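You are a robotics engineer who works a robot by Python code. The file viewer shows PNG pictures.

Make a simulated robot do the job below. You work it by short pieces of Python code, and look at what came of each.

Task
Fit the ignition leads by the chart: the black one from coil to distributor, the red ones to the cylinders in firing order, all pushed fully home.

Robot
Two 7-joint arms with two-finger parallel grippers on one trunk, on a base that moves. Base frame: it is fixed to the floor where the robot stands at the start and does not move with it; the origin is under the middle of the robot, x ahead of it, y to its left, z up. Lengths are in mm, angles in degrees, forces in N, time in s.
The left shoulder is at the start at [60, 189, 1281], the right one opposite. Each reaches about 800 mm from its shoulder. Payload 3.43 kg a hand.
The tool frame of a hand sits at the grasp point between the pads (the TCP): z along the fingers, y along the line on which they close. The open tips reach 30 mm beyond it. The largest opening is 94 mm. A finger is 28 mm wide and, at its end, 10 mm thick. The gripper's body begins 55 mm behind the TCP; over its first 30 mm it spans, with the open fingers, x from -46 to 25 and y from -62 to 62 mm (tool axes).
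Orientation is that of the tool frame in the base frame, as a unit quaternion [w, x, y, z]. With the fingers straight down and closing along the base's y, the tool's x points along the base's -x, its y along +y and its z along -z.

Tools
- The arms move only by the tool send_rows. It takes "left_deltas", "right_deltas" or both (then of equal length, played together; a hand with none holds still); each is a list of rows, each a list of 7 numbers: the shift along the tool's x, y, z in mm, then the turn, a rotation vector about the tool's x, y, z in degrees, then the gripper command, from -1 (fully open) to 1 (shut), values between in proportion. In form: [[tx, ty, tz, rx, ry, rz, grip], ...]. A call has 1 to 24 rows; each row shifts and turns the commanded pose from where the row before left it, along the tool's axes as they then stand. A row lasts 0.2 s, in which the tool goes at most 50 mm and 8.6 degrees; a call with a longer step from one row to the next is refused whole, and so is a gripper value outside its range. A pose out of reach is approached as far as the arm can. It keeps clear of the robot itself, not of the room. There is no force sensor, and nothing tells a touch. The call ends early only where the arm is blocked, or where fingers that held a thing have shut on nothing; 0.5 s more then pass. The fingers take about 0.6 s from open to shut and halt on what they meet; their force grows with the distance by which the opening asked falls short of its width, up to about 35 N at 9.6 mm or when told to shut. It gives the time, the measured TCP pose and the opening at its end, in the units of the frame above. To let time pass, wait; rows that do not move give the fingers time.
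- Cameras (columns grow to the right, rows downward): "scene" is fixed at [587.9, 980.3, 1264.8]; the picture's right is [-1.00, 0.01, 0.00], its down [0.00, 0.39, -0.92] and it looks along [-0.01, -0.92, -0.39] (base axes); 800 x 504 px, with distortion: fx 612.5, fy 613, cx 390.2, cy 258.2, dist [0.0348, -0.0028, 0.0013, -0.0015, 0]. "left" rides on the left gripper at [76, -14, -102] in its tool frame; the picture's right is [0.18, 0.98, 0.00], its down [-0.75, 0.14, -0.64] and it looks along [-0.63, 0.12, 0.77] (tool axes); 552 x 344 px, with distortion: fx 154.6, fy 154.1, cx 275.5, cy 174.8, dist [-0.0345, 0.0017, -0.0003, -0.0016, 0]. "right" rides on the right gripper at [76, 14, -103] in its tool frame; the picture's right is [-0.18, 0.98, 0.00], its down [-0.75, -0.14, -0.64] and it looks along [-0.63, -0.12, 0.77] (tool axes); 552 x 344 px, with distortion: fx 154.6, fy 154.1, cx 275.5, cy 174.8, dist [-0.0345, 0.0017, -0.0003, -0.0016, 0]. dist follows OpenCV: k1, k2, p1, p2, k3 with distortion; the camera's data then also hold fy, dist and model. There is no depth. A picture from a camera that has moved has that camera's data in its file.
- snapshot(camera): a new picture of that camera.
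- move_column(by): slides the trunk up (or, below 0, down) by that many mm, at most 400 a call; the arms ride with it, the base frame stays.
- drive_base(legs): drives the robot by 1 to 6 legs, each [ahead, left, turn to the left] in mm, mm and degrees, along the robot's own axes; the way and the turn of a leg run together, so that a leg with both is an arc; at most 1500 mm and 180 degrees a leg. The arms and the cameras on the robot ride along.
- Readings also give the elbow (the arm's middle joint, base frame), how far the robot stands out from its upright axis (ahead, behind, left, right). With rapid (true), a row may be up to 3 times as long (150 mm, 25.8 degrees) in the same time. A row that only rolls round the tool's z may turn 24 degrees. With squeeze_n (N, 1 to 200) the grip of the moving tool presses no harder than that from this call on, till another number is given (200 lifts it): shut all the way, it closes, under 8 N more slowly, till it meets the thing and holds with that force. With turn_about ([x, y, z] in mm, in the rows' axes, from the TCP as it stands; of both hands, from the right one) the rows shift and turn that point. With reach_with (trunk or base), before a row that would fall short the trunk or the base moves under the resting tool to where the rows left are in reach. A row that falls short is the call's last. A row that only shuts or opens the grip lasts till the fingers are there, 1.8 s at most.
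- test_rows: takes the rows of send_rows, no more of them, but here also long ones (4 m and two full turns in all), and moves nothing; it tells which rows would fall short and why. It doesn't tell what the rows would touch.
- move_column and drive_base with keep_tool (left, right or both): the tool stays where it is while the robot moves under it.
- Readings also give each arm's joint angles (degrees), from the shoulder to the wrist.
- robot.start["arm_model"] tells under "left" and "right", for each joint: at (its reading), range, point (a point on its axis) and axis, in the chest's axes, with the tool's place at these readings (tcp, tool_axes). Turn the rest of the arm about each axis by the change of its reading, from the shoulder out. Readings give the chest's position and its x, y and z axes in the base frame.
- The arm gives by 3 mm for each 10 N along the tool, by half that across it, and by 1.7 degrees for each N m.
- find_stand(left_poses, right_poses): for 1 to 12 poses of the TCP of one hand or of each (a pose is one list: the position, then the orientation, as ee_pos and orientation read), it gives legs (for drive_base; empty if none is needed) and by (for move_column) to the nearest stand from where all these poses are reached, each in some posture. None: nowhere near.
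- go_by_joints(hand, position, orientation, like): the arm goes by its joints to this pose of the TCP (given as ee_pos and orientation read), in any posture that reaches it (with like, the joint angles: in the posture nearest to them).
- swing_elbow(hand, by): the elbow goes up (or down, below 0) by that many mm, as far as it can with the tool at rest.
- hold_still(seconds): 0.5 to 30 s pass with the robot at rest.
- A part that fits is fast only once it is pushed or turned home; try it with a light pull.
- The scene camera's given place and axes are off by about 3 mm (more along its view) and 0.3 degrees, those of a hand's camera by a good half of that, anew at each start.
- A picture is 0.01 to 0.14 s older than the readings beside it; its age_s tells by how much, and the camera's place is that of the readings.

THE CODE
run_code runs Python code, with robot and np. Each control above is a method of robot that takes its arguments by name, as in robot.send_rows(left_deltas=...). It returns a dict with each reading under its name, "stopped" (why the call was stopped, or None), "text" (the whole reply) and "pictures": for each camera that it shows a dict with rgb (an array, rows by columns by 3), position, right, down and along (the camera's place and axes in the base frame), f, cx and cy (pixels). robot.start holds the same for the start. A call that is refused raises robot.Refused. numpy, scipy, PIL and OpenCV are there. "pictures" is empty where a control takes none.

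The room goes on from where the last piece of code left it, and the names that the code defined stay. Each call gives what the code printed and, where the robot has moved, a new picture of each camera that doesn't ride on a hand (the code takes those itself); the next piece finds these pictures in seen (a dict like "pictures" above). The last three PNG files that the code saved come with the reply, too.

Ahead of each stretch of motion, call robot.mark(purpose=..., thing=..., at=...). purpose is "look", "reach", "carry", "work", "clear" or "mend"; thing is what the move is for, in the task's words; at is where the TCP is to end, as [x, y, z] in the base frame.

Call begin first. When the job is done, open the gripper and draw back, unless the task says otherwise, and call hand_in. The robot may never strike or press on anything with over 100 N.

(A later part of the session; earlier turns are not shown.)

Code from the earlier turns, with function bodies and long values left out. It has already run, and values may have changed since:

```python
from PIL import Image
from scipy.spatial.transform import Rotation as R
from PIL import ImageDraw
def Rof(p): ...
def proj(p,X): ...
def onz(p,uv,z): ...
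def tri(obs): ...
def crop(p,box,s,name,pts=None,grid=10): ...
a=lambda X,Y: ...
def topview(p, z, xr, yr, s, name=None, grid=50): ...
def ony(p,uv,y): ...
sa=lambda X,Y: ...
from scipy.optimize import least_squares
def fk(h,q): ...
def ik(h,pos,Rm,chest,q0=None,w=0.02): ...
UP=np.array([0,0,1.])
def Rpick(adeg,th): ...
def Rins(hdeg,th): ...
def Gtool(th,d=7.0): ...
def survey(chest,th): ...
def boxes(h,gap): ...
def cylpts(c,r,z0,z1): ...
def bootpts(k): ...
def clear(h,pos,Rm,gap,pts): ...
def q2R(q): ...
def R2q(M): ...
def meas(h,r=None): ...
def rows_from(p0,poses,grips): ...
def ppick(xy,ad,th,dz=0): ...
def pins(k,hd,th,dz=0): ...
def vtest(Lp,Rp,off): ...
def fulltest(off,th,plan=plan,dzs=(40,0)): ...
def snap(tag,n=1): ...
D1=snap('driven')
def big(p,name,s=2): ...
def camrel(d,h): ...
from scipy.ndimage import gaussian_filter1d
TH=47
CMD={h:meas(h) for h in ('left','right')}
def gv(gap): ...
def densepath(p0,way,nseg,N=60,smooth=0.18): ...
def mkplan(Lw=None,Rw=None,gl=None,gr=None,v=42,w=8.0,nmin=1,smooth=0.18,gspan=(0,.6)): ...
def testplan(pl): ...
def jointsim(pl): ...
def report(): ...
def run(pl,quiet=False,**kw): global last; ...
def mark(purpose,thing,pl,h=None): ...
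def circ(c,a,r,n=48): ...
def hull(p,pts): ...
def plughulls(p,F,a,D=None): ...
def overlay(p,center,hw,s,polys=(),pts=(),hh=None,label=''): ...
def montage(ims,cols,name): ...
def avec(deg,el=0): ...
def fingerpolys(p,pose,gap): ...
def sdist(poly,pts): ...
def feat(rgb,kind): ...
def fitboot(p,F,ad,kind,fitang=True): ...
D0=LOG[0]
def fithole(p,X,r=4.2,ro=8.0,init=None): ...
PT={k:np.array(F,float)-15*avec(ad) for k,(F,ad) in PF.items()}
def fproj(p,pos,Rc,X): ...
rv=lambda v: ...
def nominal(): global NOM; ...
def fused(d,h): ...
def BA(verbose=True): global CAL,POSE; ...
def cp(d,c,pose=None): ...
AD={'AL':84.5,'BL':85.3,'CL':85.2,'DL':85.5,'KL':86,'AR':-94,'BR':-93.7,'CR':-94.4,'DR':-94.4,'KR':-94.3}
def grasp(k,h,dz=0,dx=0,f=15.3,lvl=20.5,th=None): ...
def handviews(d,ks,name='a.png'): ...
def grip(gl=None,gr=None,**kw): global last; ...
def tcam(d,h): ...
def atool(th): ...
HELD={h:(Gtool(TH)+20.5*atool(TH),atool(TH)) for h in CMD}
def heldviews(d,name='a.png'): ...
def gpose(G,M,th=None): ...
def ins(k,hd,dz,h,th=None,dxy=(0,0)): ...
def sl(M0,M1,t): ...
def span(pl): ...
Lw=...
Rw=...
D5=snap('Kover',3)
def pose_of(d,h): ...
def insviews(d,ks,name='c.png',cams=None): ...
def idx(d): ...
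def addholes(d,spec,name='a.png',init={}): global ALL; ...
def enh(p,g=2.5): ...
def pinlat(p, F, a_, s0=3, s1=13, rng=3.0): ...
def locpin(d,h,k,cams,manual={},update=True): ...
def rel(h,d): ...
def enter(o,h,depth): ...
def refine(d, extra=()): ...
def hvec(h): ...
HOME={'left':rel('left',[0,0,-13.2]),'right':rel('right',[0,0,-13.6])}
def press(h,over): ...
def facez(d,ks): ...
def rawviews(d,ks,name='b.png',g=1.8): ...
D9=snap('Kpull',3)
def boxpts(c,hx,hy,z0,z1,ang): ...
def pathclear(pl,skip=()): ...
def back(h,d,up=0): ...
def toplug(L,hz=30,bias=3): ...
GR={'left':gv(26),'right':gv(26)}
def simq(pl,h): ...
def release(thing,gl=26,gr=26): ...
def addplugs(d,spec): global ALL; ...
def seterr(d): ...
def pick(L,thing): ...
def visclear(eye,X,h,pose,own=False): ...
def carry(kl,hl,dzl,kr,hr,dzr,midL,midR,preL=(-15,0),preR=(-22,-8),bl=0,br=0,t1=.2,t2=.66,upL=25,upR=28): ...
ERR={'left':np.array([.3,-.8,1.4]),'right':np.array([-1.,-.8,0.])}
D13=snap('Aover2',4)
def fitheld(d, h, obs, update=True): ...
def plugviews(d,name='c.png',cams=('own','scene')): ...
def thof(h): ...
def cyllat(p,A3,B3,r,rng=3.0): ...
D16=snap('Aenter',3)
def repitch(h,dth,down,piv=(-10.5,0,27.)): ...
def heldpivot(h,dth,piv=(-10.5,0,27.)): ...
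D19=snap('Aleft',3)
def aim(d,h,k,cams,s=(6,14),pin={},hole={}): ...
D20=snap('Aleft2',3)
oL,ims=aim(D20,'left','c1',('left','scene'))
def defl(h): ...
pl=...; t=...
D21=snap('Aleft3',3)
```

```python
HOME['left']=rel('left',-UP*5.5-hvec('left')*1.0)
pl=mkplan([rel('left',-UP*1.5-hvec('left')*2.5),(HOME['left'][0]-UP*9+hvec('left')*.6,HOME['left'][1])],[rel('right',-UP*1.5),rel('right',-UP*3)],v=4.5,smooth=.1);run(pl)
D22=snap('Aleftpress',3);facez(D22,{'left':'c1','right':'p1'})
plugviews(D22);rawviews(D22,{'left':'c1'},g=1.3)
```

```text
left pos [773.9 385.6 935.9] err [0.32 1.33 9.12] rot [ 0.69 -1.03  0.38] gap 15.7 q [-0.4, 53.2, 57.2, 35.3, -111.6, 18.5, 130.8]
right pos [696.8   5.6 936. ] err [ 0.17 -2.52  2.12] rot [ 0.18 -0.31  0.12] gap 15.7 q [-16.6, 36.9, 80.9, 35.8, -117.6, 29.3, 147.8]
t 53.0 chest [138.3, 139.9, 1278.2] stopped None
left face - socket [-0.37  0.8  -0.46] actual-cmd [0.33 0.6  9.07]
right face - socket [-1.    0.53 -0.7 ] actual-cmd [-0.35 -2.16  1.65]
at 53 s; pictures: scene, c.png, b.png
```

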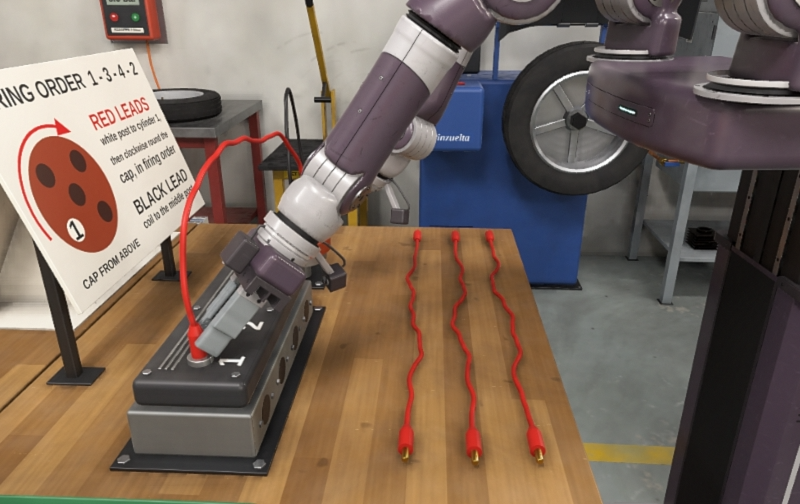

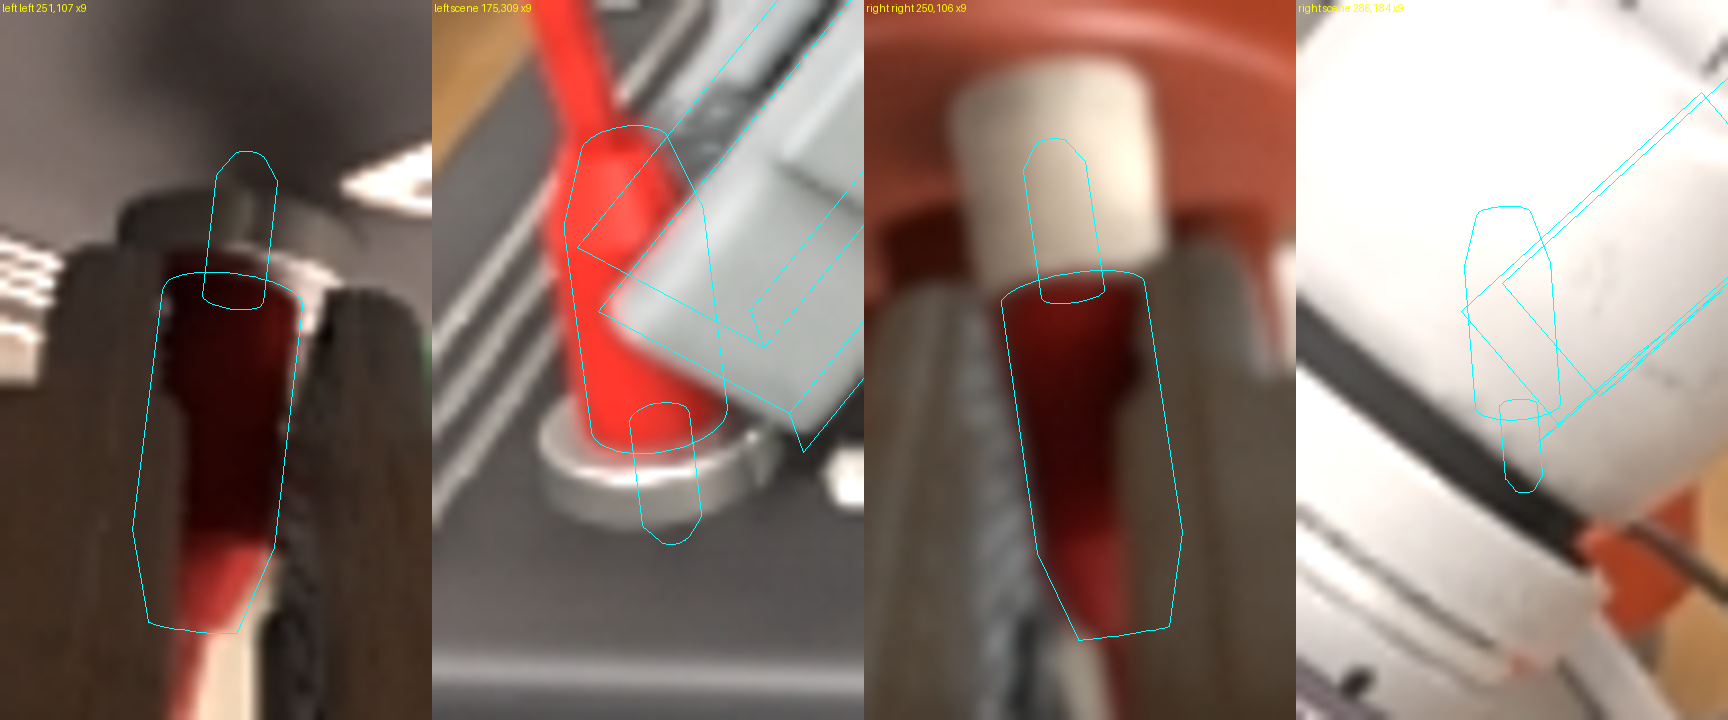

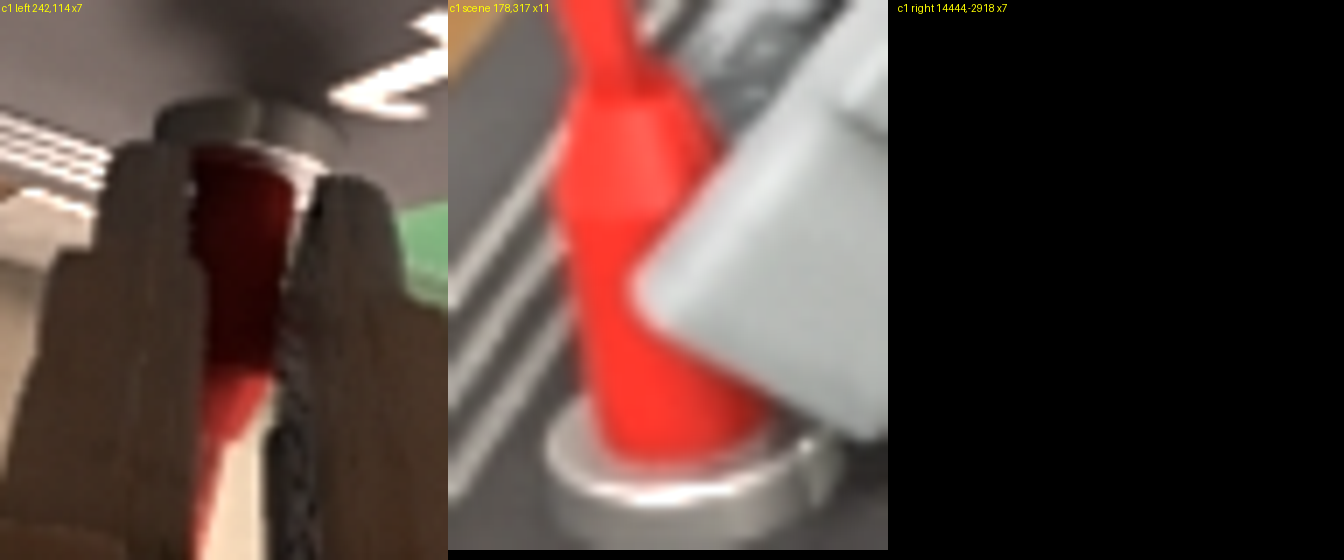

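```python
pl=mkplan([rel('left',UP*10.2)],[rel('right',UP*1.0)],v=7);run(pl)
D23=snap('Aleftpull',3);facez(D23,{'left':'c1','right':'p1'})
rawviews(D23,{'left':'c1','right':'p1'},g=1.3)
```

```text
left pos [774.  385.8 936.4] err [ 0.42  1.53 -0.58] rot [0.14 0.01 0.24] gap 15.7 q [-0.3, 52.1, 56.8, 37.1, -110.4, 17.7, 129.7]
right pos [697.    5.8 936.1] err [ 0.37 -2.32  1.22] rot [-0.07  0.1  -0.02] gap 15.7 q [-16.7, 35.9, 81.3, 36.5, -117.4, 29.4, 147.7]
t 53.8 chest [143.4, 140.5, 1279.3] stopped None
left face - socket [-0.91  0.51 -0.33] actual-cmd [ 0.33  0.75 -0.49]
right face - socket [-1.12  0.29 -0.34] actual-cmd [-0.26 -2.34  1.16]
at 54 s; pictures: scene, b.png
```

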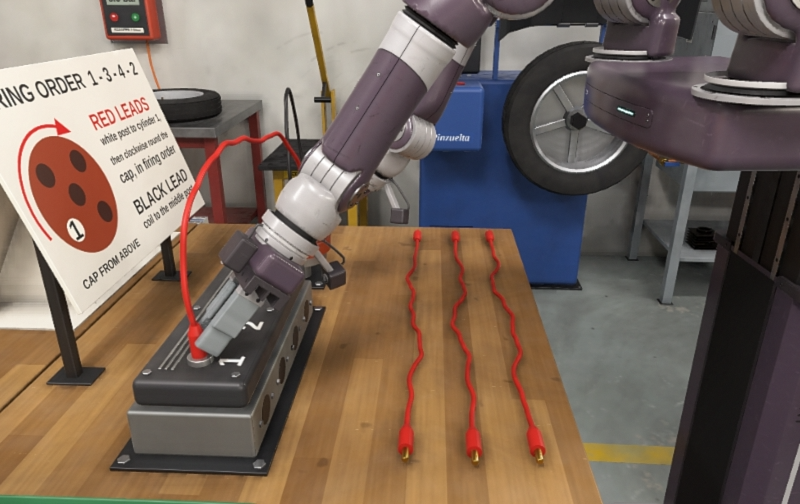

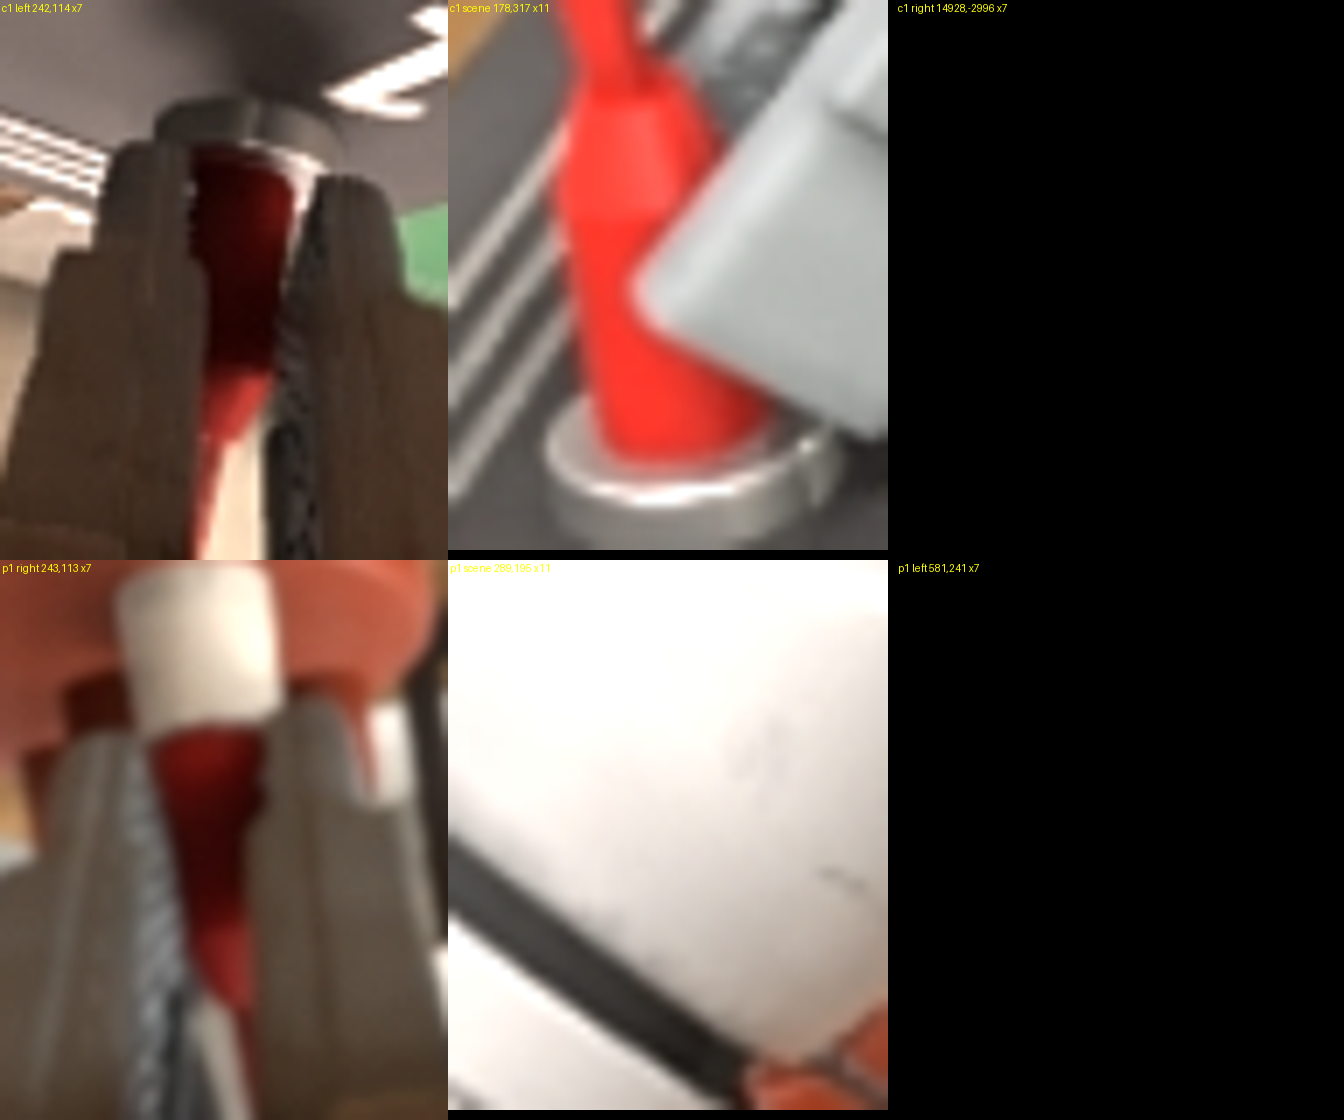

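```python
import time
def endframes(poseL,poseR,held=None):
    held=held or HELD;out=[]
    for h,(p,M),s in (('left',poseL,1),('right',poseR,-1)):
        F,a_=held[h];T=p+M@(F-38*a_);t=-s*(M@a_);y=s*M[:,1];y=y-t*(y@t);y/=np.linalg.norm(y)
        out.append((T,np.array([t,y,np.cross(t,y)]).T))
    return out
class Rod:
    def __init__(s,ends,N=14,lg3=1.5e7,L=None):
        (A,MA),(B,MB)=ends;s.N=N;s.L=L or np.linalg.norm(A-B)*1.002;s.l=s.L/N;s.w=1/lg3;s.R=R.from_matrix([MA]*N)
        s.R=R.from_rotvec(np.outer(np.linspace(-1,1,N)*.1,MA[:,1]))*s.R
    def solve(s,ends,extra=None):
        (A,MA),(B,MB)=ends;RA,RB=R.from_matrix(MA),R.from_matrix(MB);k=np.sqrt(np.r_[2,np.ones(s.N-1),2]/s.l)
        def st(x):
            Q=R.from_rotvec(x.reshape(-1,3))*s.R;X=A+np.vstack([[0,0,0],np.cumsum(Q.apply([s.l,0,0]),0)]);q=np.vstack([RA.as_quat(),Q.as_quat(),RB.as_quat()]);F=R.from_quat(q);return Q,X,(F[1:]*F[:-1].inv()).as_rotvec()
        def res(x):
            Q,X,kap=st(x);r=[(kap*k[:,None]).ravel(),(X[-1]-B)*.1,np.sqrt(2*s.w*s.l*(X[1:-1,2]+2000)),np.minimum(X[:,2]-804,0)*.02]
            if extra: r.append(extra(X))
            return np.concatenate(r)
        x=least_squares(res,np.zeros(3*s.N),max_nfev=60,xtol=1e-6,ftol=1e-9).x;s.R,s.X,kap=st(x)
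        s.m=(kap[0]*2/s.l*592,kap[-1]*2/s.l*592);return s.m[0]@MA[:,1],s.m[1]@MB[:,1]
def simrod(pl,start,held=None,verbose=True,**kw):
    rod=Rod(endframes(start['left'],start['right'],held),**kw);out=[];shapes=[]
    for a_,b_ in zip(pl['left'][0],pl['right'][0]):
        m=rod.solve(endframes(a_,b_,held));out.append([*m,np.linalg.norm(rod.m[0]),np.linalg.norm(rod.m[1]),rod.X[7,2]-(rod.X[0,2]+rod.X[-1,2])/2,rod.X[7,0]-(rod.X[0,0]+rod.X[-1,0])/2]);shapes.append(rod.X.copy())
    out=np.array(out)
    if verbose:
        for n,c in zip(('pivL','pivR','|L|','|R|','midz','midx'),out.T): print(n,' '.join(f'{v:5.1f}' if n[0]!='m' else f'{v:5.0f}' for v in c))
    return rod,shapes,out
sv=(dict(CMD),dict(HELD),dict(GR))
HELD.update({h:(Gtool(TH)+21*atool(TH),atool(TH)) for h in CMD})
t0=time.time()
CMD.update({'left':grasp('AL','left'),'right':grasp('AR','right')})
plA=carry('c1',20,100,'p1',-20,29,(695,394,985),(635,-118,965),upL=3,preL=(-25,0),t1=.26,t2=.72);rodA,shA,_=simrod(plA,dict(CMD));print(time.time()-t0)
CMD.update({'left':grasp('KL','left'),'right':grasp('KR','right')})
plK=mkplan(Lw,Rw,smooth=.25);rodK,shK,_=simrod(plK,dict(CMD))
CMD.update(sv[0]);HELD.update(sv[1])
rodA.solve(endframes(pose_of(D23,'left'),pose_of(D23,'right')));print(rodA.m,rodA.X.round(0))
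def drawrods(d,Xs,name,cams=('scene','left','right')):
    ims=[]
    for c in cams:
        p=cp(d,c);im=Image.fromarray(p['rgb']);dr=ImageDraw.Draw(im)
        for X in Xs:
            for x in X:
                xc=Rof(p)@(x-p['position'])
                if xc[2]>0 and np.hypot(*xc[:2])/xc[2]<2.6: u,v=proj(p,x);dr.ellipse([u-1.5,v-1.5,u+1.5,v+1.5],fill=(0,255,255))
        ims.append(im)
    montage(ims,2,name)
drawrods(D23,[rodA.X],'a.png');drawrods(D5,[rodK.X],'b.png')
```

```text
pivL   0.9   1.7   1.5   1.3   1.2   1.2   1.2   1.1   1.0   0.9   0.7   0.4  -0.0  -0.5  -0.9  -1.4  -2.0  -2.3  -2.3
pivR   0.9   1.8   1.5   1.4   1.4   1.4   1.4   1.4   1.4   1.3   1.2   1.1   0.8   0.5   0.2  -0.1  -0.4  -0.6  -0.5
|L|   1.1   1.8   1.5   1.3   1.3   1.5   1.7   2.1   2.6   3.1   3.6   4.1   4.5   4.7   4.7   4.7   4.7   4.7   4.8
|R|   1.1   1.8   1.6   1.4   1.4   1.5   1.7   2.0   2.3   2.7   3.2   3.6   3.8   4.0   3.9   3.8   3.7   3.5   3.3
midz   -12   -24    -1    18    33    46    60    72    83    93   102   112   123   134   147   158   168   173   174
midx    26    34    52    59    63    68    70    71    70    67    63    58    52    45    35    23     8    -2    -2
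0.7365212440490723
pivL   1.3  -0.2  -0.4  -0.5  -0.4  -0.3  -0.1   0.2   0.4   0.5   0.5   0.4   0.3   0.1   0.0  -0.0  -0.1  -0.1
pivR   1.3  -0.1  -0.3  -0.2  -0.2   0.0   0.2   0.4   0.6   0.7   0.7   0.6   0.5   0.4   0.3   0.2   0.1   0.1
|L|   1.7   1.6   1.5   1.4   1.3   1.1   0.8   0.4   0.4   0.5   0.6   0.5   0.3   0.2   0.1   0.3   0.7   1.0
|R|   1.7   1.6   1.4   1.2   1.1   0.8   0.4   0.5   0.8   1.1   1.2   1.1   1.0   0.9   0.8   0.7   0.4   0.3
midz   -12    20    35    48    59    69    78    86    95   104   114   124   134   143   150   156   158   159
midx    21    33    37    42    46    48    48    48    46    45    42    38    32    24    15     4    -1    -1
(array([ 3.92, -0.62, -0.44]), array([ 3.89, -0.64,  0.36])) [[ 796.  396.  941.]
 [ 795.  391.  984.]
 [ 792.  374. 1023.]
 [ 788.  349. 1057.]
 [ 783.  316. 1084.]
 [ 776.  279. 1103.]
 [ 769.  239. 1115.]
 [ 761.  197. 1119.]
 [ 753.  155. 1115.]
 [ 746.  115. 1103.]
 [ 738.   78. 1084.]
 [ 732.   45. 1057.]
 [ 727.   20. 1024.]
 [ 723.    3.  985.]
 [ 721.   -3.  943.]]
at 54 s; pictures: a.png, b.png
```

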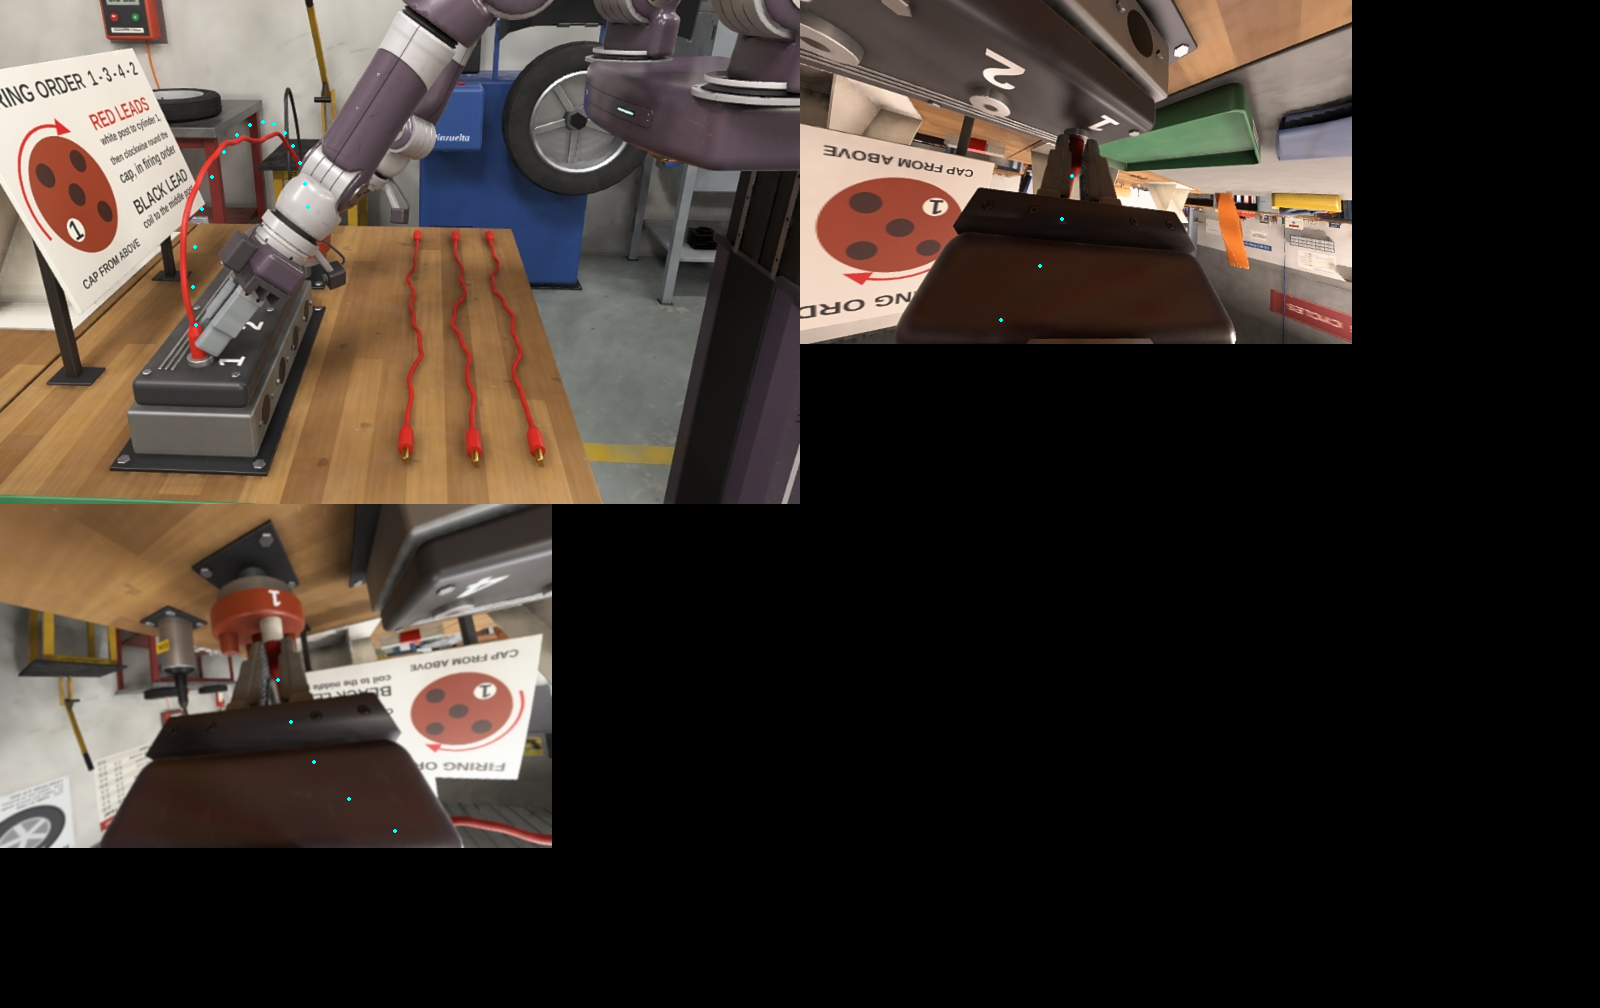

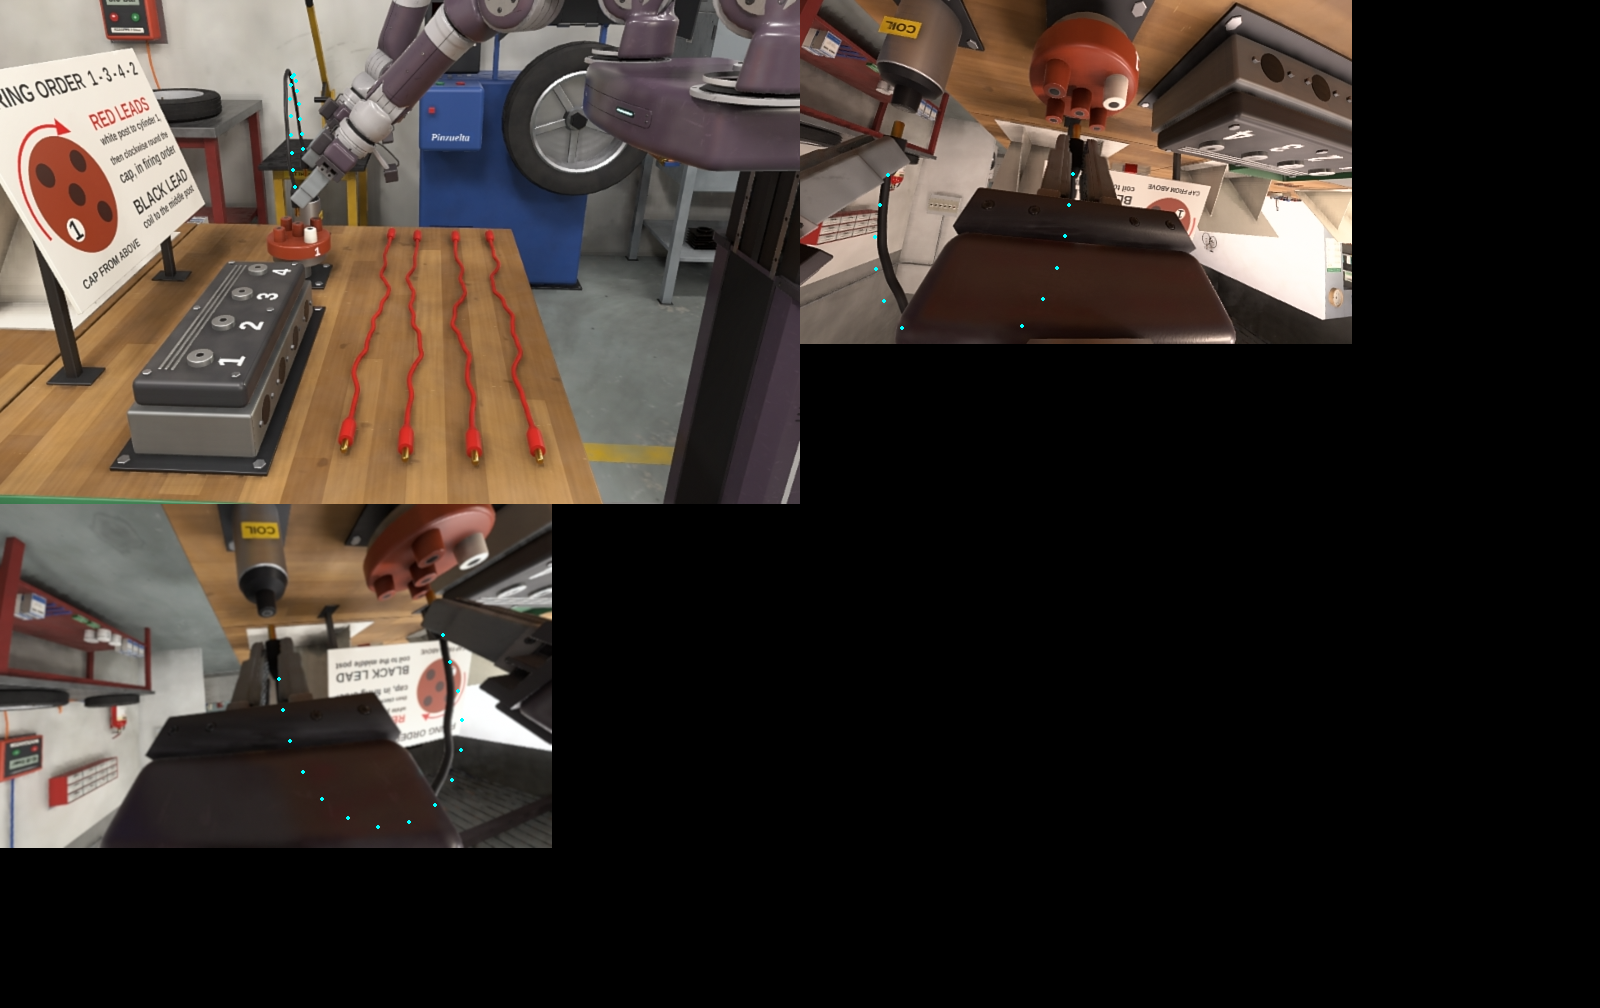

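```python
S0=cp(D0,'scene')
tv=np.array(topview(S0,804,(350,680),(-260,460),2,grid=0)).astype(float)
def centerline(Ln,N=16):
    A=PT[Ln+'L']-23*avec(AD[Ln+'L']);B=PT[Ln+'R']-23*avec(AD[Ln+'R']);f=feat(tv,'red')>.55 if Ln!='K' else tv[...,0]<70
    x=A[0];pts=[A[:2]]
    for y in np.arange(A[1]-16,B[1]+8,-4):
        col=int((460-y)*2);r0=int((680-x)*2);rr=np.arange(r0-14,r0+15);m=f[rr,col]
        if m.any(): x=680-rr[m].mean()/2;pts.append([x,y])
    pts=np.array(pts+[B[:2]]);pts[1:-1,0]=gaussian_filter1d(pts[:,0],1.2,mode='nearest')[1:-1];s=np.r_[0,np.cumsum(np.linalg.norm(np.diff(pts,axis=0),axis=1))];u=np.linspace(0,s[-1],N+1)
    return np.stack([np.interp(u,s,pts[:,0]),np.interp(u,s,pts[:,1]),np.full(N+1,808.5)],1)
CL={k:centerline(k) for k in 'ABCDK'};print({k:np.linalg.norm(np.diff(v,axis=0),axis=1).sum().round() for k,v in CL.items()})
class Rod2:
    def __init__(s,Ln,lg3=1e7):
        X=CL[Ln];d=np.diff(X,axis=0);s.N=len(d);s.l=np.linalg.norm(d,axis=1).mean();s.w=1/lg3;s.X=X.copy()
        ang=np.r_[np.radians(AD[Ln+'L']-180),np.arctan2(d[:,1],d[:,0]),np.radians(AD[Ln+'R'])];F=R.from_euler('z',ang[:,None]);s.R=F[1:-1];s.rest=F[:-1].inv()*F[1:];s.slip=np.zeros(2)
    def copy(s):
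        import copy;return copy.copy(s)
    def solve(s,ends,cap=None,extra=None):
        (A,MA),(B,MB)=ends;RA,RB=R.from_matrix(MA),R.from_matrix(MB);k=np.sqrt(np.r_[1.5,np.ones(s.N-1),1.5]/s.l);ri=s.rest.inv()
        def st(x):
            sp=s.slip+(x[-2:] if cap else 0);Q=R.from_rotvec(x[:3*s.N].reshape(-1,3))*s.R;X=A+np.vstack([[0,0,0],np.cumsum(Q.apply([s.l,0,0]),0)])
            F=R.from_quat(np.vstack([(RA*R.from_rotvec([0,sp[0],0])).as_quat(),Q.as_quat(),(RB*R.from_rotvec([0,-sp[1],0])).as_quat()]));return Q,X,(F[1:]*ri*F[:-1].inv()).as_rotvec(),sp
        def res(x):
            Q,X,kap,sp=st(x);r=[(kap*k[:,None]).ravel(),(X[-1]-B)*.03,np.sqrt(2*s.w*s.l*(X[1:-1,2]+2000)),np.minimum(X[:,2]-804,0)*.02]
            if cap: r.append(np.sqrt(2*cap/592*np.sqrt(x[-2:]**2+.003**2)))
            if extra: r.append(extra(X))
            return np.concatenate(r)
        x=np.zeros(3*s.N+(2 if cap else 0))
        if cap:
            from scipy.optimize import minimize
            def res2(x,wt): r=res(x);n=3*(s.N+1)+3+s.N-1+s.N+1;r[n:n+2]=x[-2:]*wt;return r
            for it in range(6):
                wt=np.sqrt(cap/592/np.sqrt(x[-2:]**2+(.05 if it==0 else .002)**2));x=least_squares(res2,x,args=(wt,),max_nfev=25,xtol=1e-5,ftol=1e-8).x
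        else: x=least_squares(res,x,max_nfev=100,xtol=1e-6,ftol=1e-10).x
        s.R,s.X,kap,s.slip=st(x);s.m=(kap[0]*1.5/s.l*592,kap[-1]*1.5/s.l*592);return s.m[0]@MA[:,1],s.m[1]@MB[:,1]
def simrod(pl,Ln,held=None,verbose=True,lg3=1e7,cap=None,extra=None):
    rod=Rod2(Ln,lg3);out=[];shapes=[]
    for a_,b_ in zip(pl['left'][0],pl['right'][0]):
        m=rod.solve(endframes(a_,b_,held),cap,extra);mid=rod.X[8]-(rod.X[0]+rod.X[-1])/2;out.append([*m,np.linalg.norm(rod.m[0]),np.linalg.norm(rod.m[1]),mid[2],mid[0],*np.degrees(rod.slip)]);shapes.append(rod.X.copy())
    out=np.array(out)
    if verbose:
        for n,c in zip(('pivL','pivR','|L| ','|R| ','midz','midx')+(('slpL','slpR') if cap else ()),out.T): print(n,' '.join(f'{v:5.1f}' if n[0] not in 'ms' else f'{v:5.0f}' for v in c))
    return rod,shapes,out
H47={h:(Gtool(TH)+21*atool(TH),atool(TH)) for h in CMD}
H25={'left':(np.array([8.,.4,35.7]),atool(25.6)),'right':(np.array([8.1,-.2,35.4]),atool(24))}
ims=[]
for lg in (3e6,6e6,1.2e7,3e7):
    t0=time.time();print('lg3',lg);rod,_,_=simrod(plA,'A',H47,lg3=lg)
    for d,H in ((D13,H25),(D16,H25),(D20,H25)):
        for i in range(2): m=rod.solve(endframes(pose_of(d,'left'),pose_of(d,'right'),H))
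        print(d['tag'],np.round(m,1));ims.append(overlay(cp(d,'scene'),(210,200),110,1,pts=proj(cp(d,'scene'),rod.X),hh=120,label=str(lg)).resize((385,420),Image.LANCZOS))
    print(time.time()-t0)
montage([ims[3*j+i] for i in range(3) for j in range(4)],4,'a.png')
```

```text
{'A': np.float64(601.0), 'B': np.float64(600.0), 'C': np.float64(602.0), 'D': np.float64(602.0), 'K': np.float64(417.0)}
lg3 3000000.0
pivL   1.7   2.9   3.9   4.5   4.9   5.2   5.4   5.5   5.5   5.3   4.9   4.5   3.9   3.3   2.6   1.6   0.2  -1.1  -1.2
pivR   1.7   2.8   4.0   4.7   5.1   5.5   5.7   5.8   5.8   5.6   5.3   5.0   4.5   4.0   3.5   2.6   1.3   0.2   0.3
|L|    1.7   2.9   4.1   5.3   5.9   6.3   6.7   6.9   6.9   6.9   6.9   6.7   6.5   6.1   5.6   4.9   3.9   3.5   3.6
|R|    1.8   2.8   4.2   5.3   5.9   6.3   6.6   6.8   6.9   6.8   6.7   6.5   6.2   5.8   5.3   4.5   3.3   2.4   2.2
midz   -12   -27   -44   -52   -54   -55   -52   -45   -33   -19    -1    17    38    60    85   112   142   157   158
midx   -10    12    16    20    31    43    57    71    84    94   100   104   106   105   100    86    53    18    19
Aover2 [2.3 3.3]
Aenter [0.9 2.8]
Aleft2 [1.2 2.5]
2.4583423137664795
lg3 6000000.0
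pivL   1.2   2.1   3.0   3.2   3.4   3.3   3.2   3.0   2.7   2.4   2.0   1.5   1.0   0.5  -0.1  -0.7  -1.4  -1.8  -1.9
pivR   1.3   2.1   3.1   3.4   3.5   3.5   3.3   3.1   2.9   2.7   2.4   2.1   1.7   1.3   0.9   0.4  -0.1  -0.4  -0.3
|L|    1.2   2.2   3.2   3.4   3.5   3.5   3.4   3.4   3.4   3.5   3.7   3.9   4.1   4.1   4.1   4.0   3.9   3.9   4.0
|R|    1.3   2.1   3.3   3.5   3.7   3.6   3.5   3.4   3.4   3.4   3.5   3.6   3.7   3.7   3.5   3.3   3.1   2.8   2.6
midz   -12   -27   -40   -36   -27   -12     6    25    43    59    73    87   101   116   131   146   158   164   164
midx   -11    14    19    35    52    68    79    85    87    84    80    74    68    60    49    35    16     4     3
Aover2 [-0.7  0.5]
Aenter [-2.   0.8]
Aleft2 [-0.9 -0.3]
1.7891926765441895
lg3 12000000.0
pivL   0.9   1.7   2.0   1.8   1.6   1.5   1.4   1.4   1.2   1.1   0.8   0.5   0.2  -0.3  -0.7  -1.2  -1.7  -2.0  -2.0
pivR   0.9   1.8   2.1   1.9   1.7   1.7   1.6   1.6   1.5   1.4   1.3   1.1   0.9   0.6   0.3   0.0  -0.3  -0.5  -0.4
|L|    0.9   1.7   2.0   1.8   1.6   1.6   1.7   2.0   2.4   2.8   3.3   3.7   4.0   4.2   4.2   4.1   4.1   4.1   4.2
|R|    1.0   1.8   2.1   1.9   1.7   1.7   1.8   2.0   2.2   2.6   2.9   3.3   3.5   3.6   3.5   3.4   3.3   3.0   2.9
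midz   -12   -27   -23    -1    18    34    48    61    72    83    93   102   113   125   138   150   160   166   166
midx   -11    14    34    50    59    64    68    69    69    66    62    58    52    46    37    26    12     2     2
Aover2 [-1.7 -0.4]
Aenter [-2.8  0.4]
Aleft2 [-1.3 -1. ]
1.6884393692016602
lg3 30000000.0
pivL   0.7   1.1   0.5   0.5   0.6   0.7   0.7   0.7   0.6   0.5   0.4   0.1  -0.2  -0.6  -1.0  -1.4  -1.8  -2.1  -2.1
pivR   0.7   1.1   0.5   0.6   0.7   0.8   0.9   0.9   0.9   0.9   0.9   0.7   0.6   0.3   0.1  -0.2  -0.4  -0.5  -0.4
|L|    0.7   1.4   0.9   0.5   0.7   1.0   1.3   1.8   2.2   2.8   3.3   3.8   4.1   4.3   4.3   4.3   4.2   4.2   4.3
|R|    0.7   1.3   0.8   0.6   0.8   1.0   1.3   1.6   2.0   2.4   2.9   3.2   3.5   3.6   3.6   3.5   3.4   3.2   3.0
midz   -12   -15    19    30    41    52    62    73    82    91    99   108   117   128   140   152   161   167   167
midx   -11    24    39    43    48    53    57    59    59    57    54    51    46    40    32    22    10     1     1
Aover2 [-2.2 -0.9]
Aenter [-3.1  0.2]
Aleft2 [-1.5 -1.3]
1.9379477500915527
at 54 s; pictures: a.png
```

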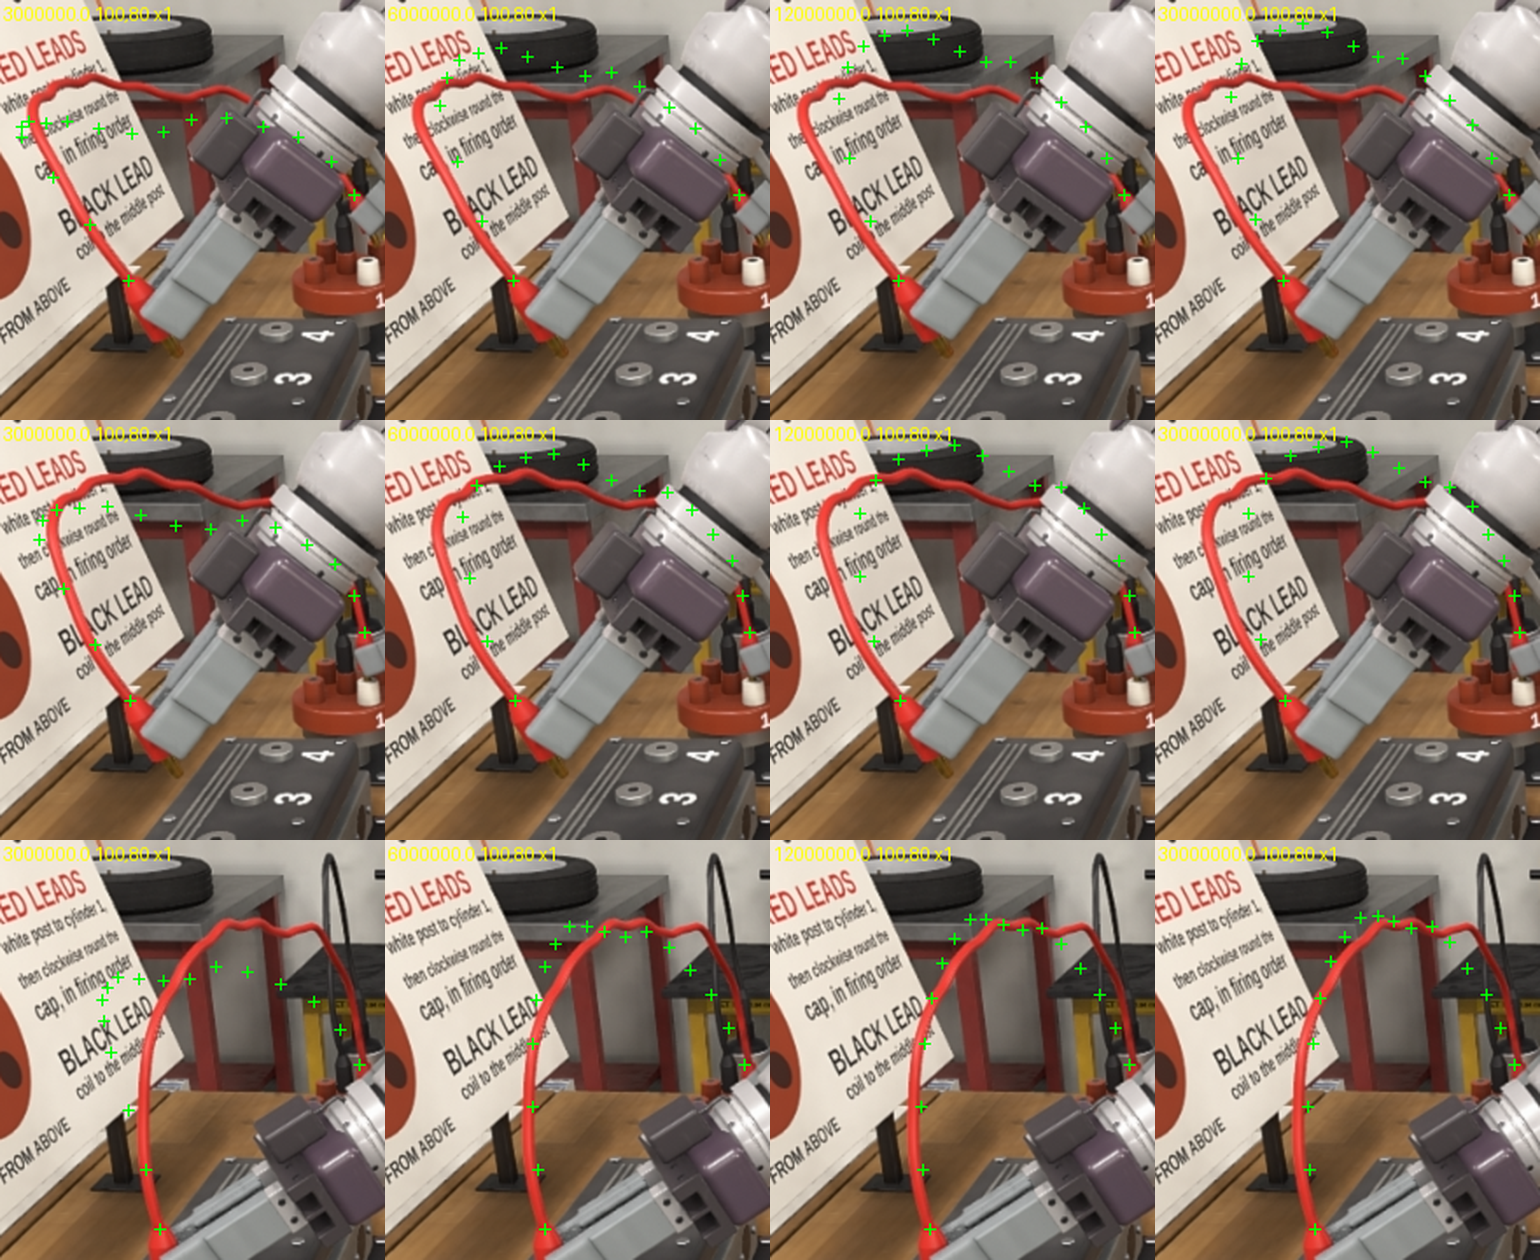

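```python
LG=4.7e6
for cap in (1.5,2.,2.5,3.):
    t0=time.time();_,_,o=simrod(plA,'A',H47,False,LG,cap);_,_,o2=simrod(plK,'K',H47,False,LG,cap);print(cap,'A',o[-1,-2:],o[:,-2].max(),'K',o2[-1,-2:],time.time()-t0)
simrod(plK,'K',H47,True,LG);
# chart plane, engine corner
L1=cp(D1,'left');R13=cp(D13,'right');L13=cp(D13,'left');R5=cp(D5,'right');L5=cp(D5,'left')
print('chart low right',tri([(S0,(205,204)),(L1,(60,186)),(R5,(327.5,145))]))
print('chart low left',tri([(S0,(82,312)),(L13,(209.5,108.5)),(R13,(539,115.5))]))
print('chart up right',tri([(S0,(133,48)),(cp(D0,'left'),(78,331))]))
montage([crop(L5,(330,0,470,165),6,None),crop(R13,(330,0,480,130),6,None)],2,'a.png')
```

```text
1.5 A [182.64 172.42] 182.64116155041137 K [135.28 137.61] 10.459022521972656
2.0 A [174.12 160.44] 174.124032733067 K [111.29 113.93] 10.013234615325928
2.5 A [37.08 43.16] 37.081847904380524 K [64.79 67.35] 8.295705318450928
3.0 A [27.43 32.09] 27.429670899045096 K [5.11 6.44] 8.703280210494995
pivL   2.1   2.7   2.1   1.5   1.2   1.1   1.1   1.2   1.2   1.2   1.1   0.9   0.7   0.5   0.3   0.0  -0.1  -0.1
pivR   2.2   2.9   2.3   1.7   1.4   1.3   1.3   1.4   1.4   1.4   1.3   1.1   0.9   0.7   0.5   0.2   0.1   0.1
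|L|    2.1   2.8   2.5   2.2   1.9   1.7   1.5   1.3   1.2   1.2   1.1   0.9   0.7   0.5   0.3   0.2   0.6   0.8
|R|    2.2   3.0   2.7   2.3   2.0   1.7   1.5   1.4   1.4   1.5   1.5   1.3   1.2   1.1   0.9   0.8   0.6   0.4
midz   -19   -18     4    26    44    58    70    81    92   102   114   126   137   147   155   161   164   165
midx    13    33    52    61    65    66    65    63    61    58    54    49    41    32    20     6     0     0
chart low right (array([918.03, -84.88, 924.59]), [1.5, 3.1, 1.7])
chart low left (array([947.58, 332.15, 924.77]), [1.3, 1.8, 1.5])
chart up right (array([1000.47,  -83.76, 1190.55]), [0.6, 0.6])
at 54 s; pictures: a.png
```

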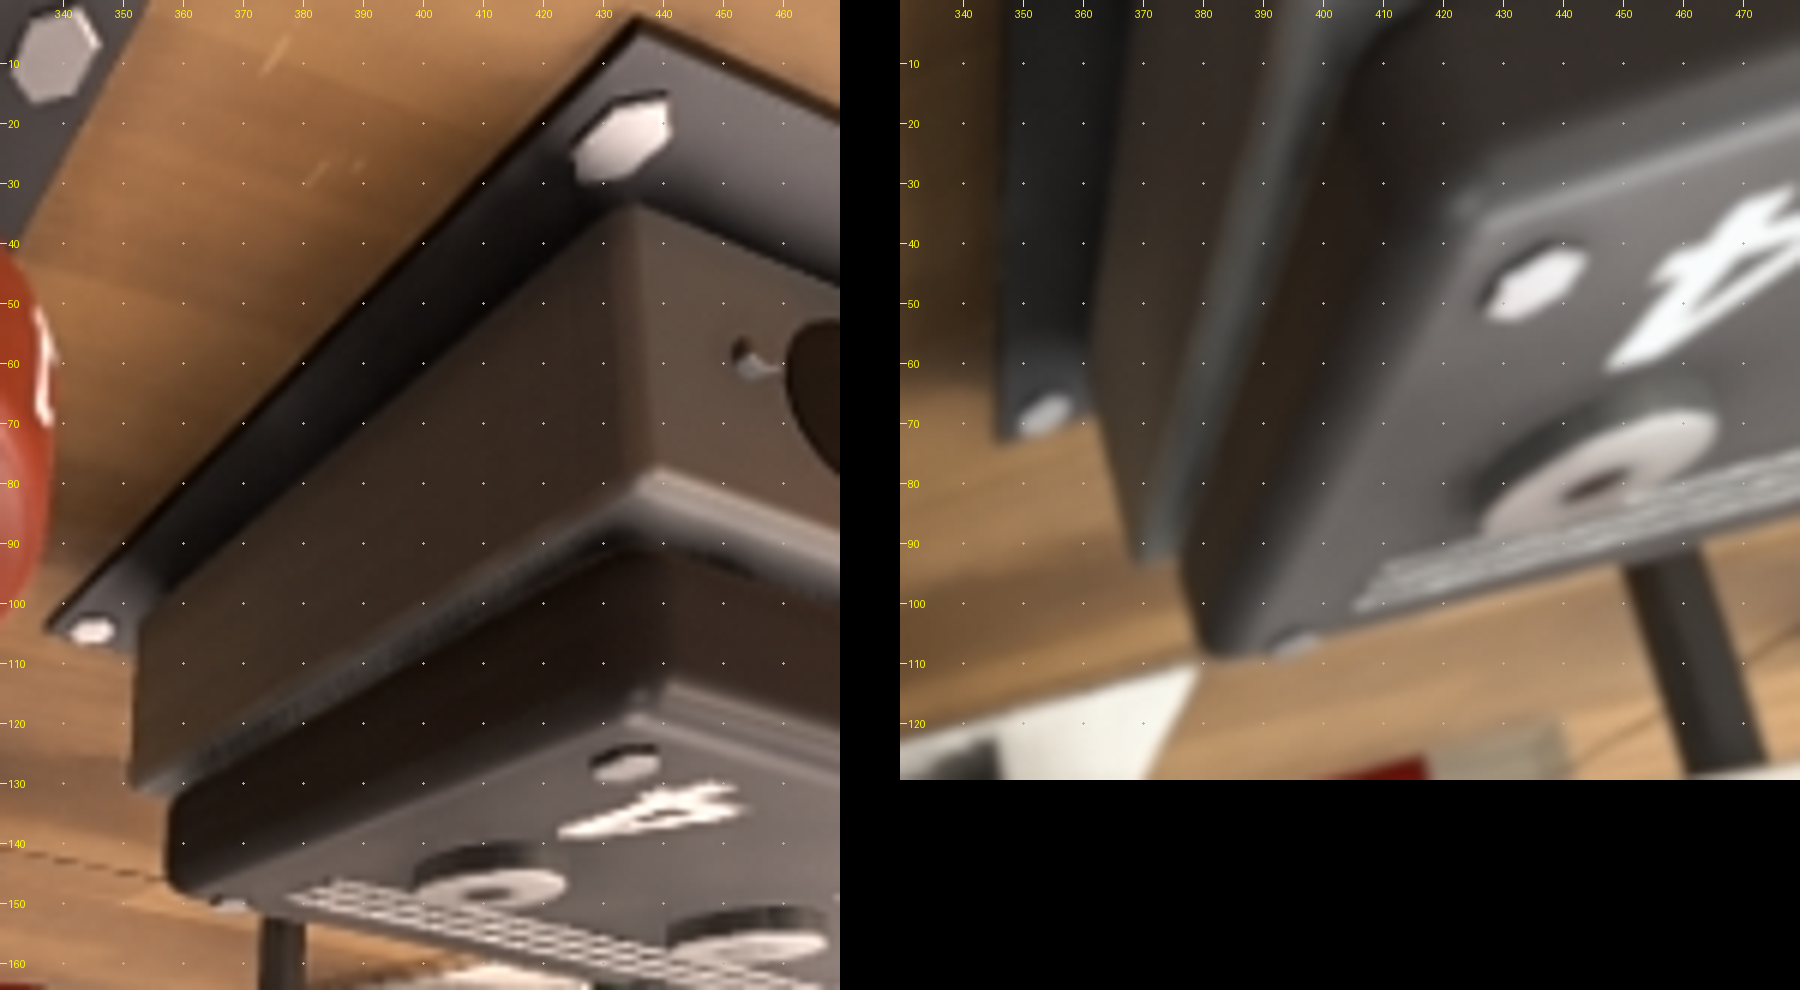

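```python
print('cover corner',tri([(L5,(437,118)),(R13,(425,35)),(S0,(302.5,264))]),'bolt',tri([(L5,(433.5,127)),(R13,(435.5,47)),(S0,(294.3,263))]))
print('block foot',onz(L5,(434,33.5),804),'top',tri([(L5,(438,80)),(S0,(310.5,280))]))
# present arch 1 from the model, pulled onto the picture
rod1,_,_=simrod(plA,'A',H47,False,6e6)
for i in range(2): rod1.solve(endframes(pose_of(D23,'left'),pose_of(D23,'right')))
def snapcurve(X,d,kind='red',iters=3,box=None):
    p=cp(d,'scene');f=feat(p['rgb'],'red');m=(f>.62)&(p['rgb'][...,0]>170) if kind=='red' else p['rgb'][...,0]<60
    if box: mm=np.zeros_like(m);mm[box[1]:box[3],box[0]:box[2]]=1;m&=mm
    v,u=np.nonzero(m);U=np.stack([u,v],1);X=X.copy()
    for it in range(iters):
        dX=np.zeros_like(X)
        for i,x in enumerate(X[1:-1],1):
            q=proj(p,x);dd=np.linalg.norm(U-q,axis=1);j=dd.argmin()
            if dd[j]<25: e=U[np.linalg.norm(U-U[j],axis=1)<5].mean(0)-q;z=(x-p['position'])@p['along'];dX[i]=(e[0]*p['right']+e[1]*p['down'])*z/612
        X+=gaussian_filter1d(dX,.8,axis=0)*np.r_[0,np.ones(len(X)-2),0][:,None]
    return X
ARCH1=snapcurve(rod1.X,D23,box=(170,115,320,330));print(np.c_[rod1.X,ARCH1].round(0))
rodK,_,_=simrod(plK,'K',H47,False,LG);rodK.solve(endframes(pose_of(D9,'left'),pose_of(D9,'right'),H47));ARCHK=rodK.X+np.outer((rodK.X[:,2]-945).clip(0)/165*9,[1,0,0]);print(ARCHK.round(0))
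drawrods(D23,[ARCH1,ARCHK],'a.png',('scene','right'))
```

```text
cover corner (array([718.95, 123.26, 894.23]), [0.9, 0.3, 1.1]) bolt (array([729.45, 131.39, 898.78]), [0.3, 0.4, 0.3])
block foot [711.75 116.14 804.  ] top (array([709.16, 113.68, 862.08]), [0.4, 0.4])
[[ 796.  396.  941.  796.  396.  941.]
 [ 795.  392.  979.  803.  393.  977.]
 [ 793.  382. 1015.  805.  381. 1015.]
 [ 787.  369. 1050.  800.  368. 1053.]
 [ 785.  340. 1073.  796.  338. 1077.]
 [ 781.  307. 1091.  789.  305. 1096.]
 [ 777.  272. 1103.  782.  271. 1105.]
 [ 771.  236. 1112.  773.  237. 1108.]
 [ 767.  199. 1109.  768.  201. 1102.]
 [ 762.  162. 1101.  756.  165. 1094.]
 [ 754.  126. 1093.  754.  129. 1087.]
 [ 744.   91. 1090.  756.   92. 1086.]
 [ 736.   59. 1072.  764.   54. 1081.]
 [ 730.   33. 1045.  760.   24. 1065.]
 [ 724.   10. 1016.  735.    6. 1025.]
 [ 722.   -1.  980.  723.   -1.  981.]
 [ 721.   -3.  943.  721.   -3.  943.]]
[[ 747.  -32.  940.]
 [ 748.  -29.  966.]
 [ 750.  -31.  992.]
 [ 751.  -39. 1017.]
 [ 753.  -45. 1042.]
 [ 755.  -53. 1067.]
 [ 757.  -68. 1088.]
 [ 759.  -85. 1108.]
 [ 761. -110. 1116.]
 [ 762. -136. 1116.]
 [ 761. -158. 1102.]
 [ 760. -174. 1082.]
 [ 759. -190. 1061.]
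 [ 759. -203. 1039.]
 [ 758. -211. 1014.]
 [ 757. -214.  988.]
 [ 755. -213.  962.]]
at 54 s; pictures: a.png
```

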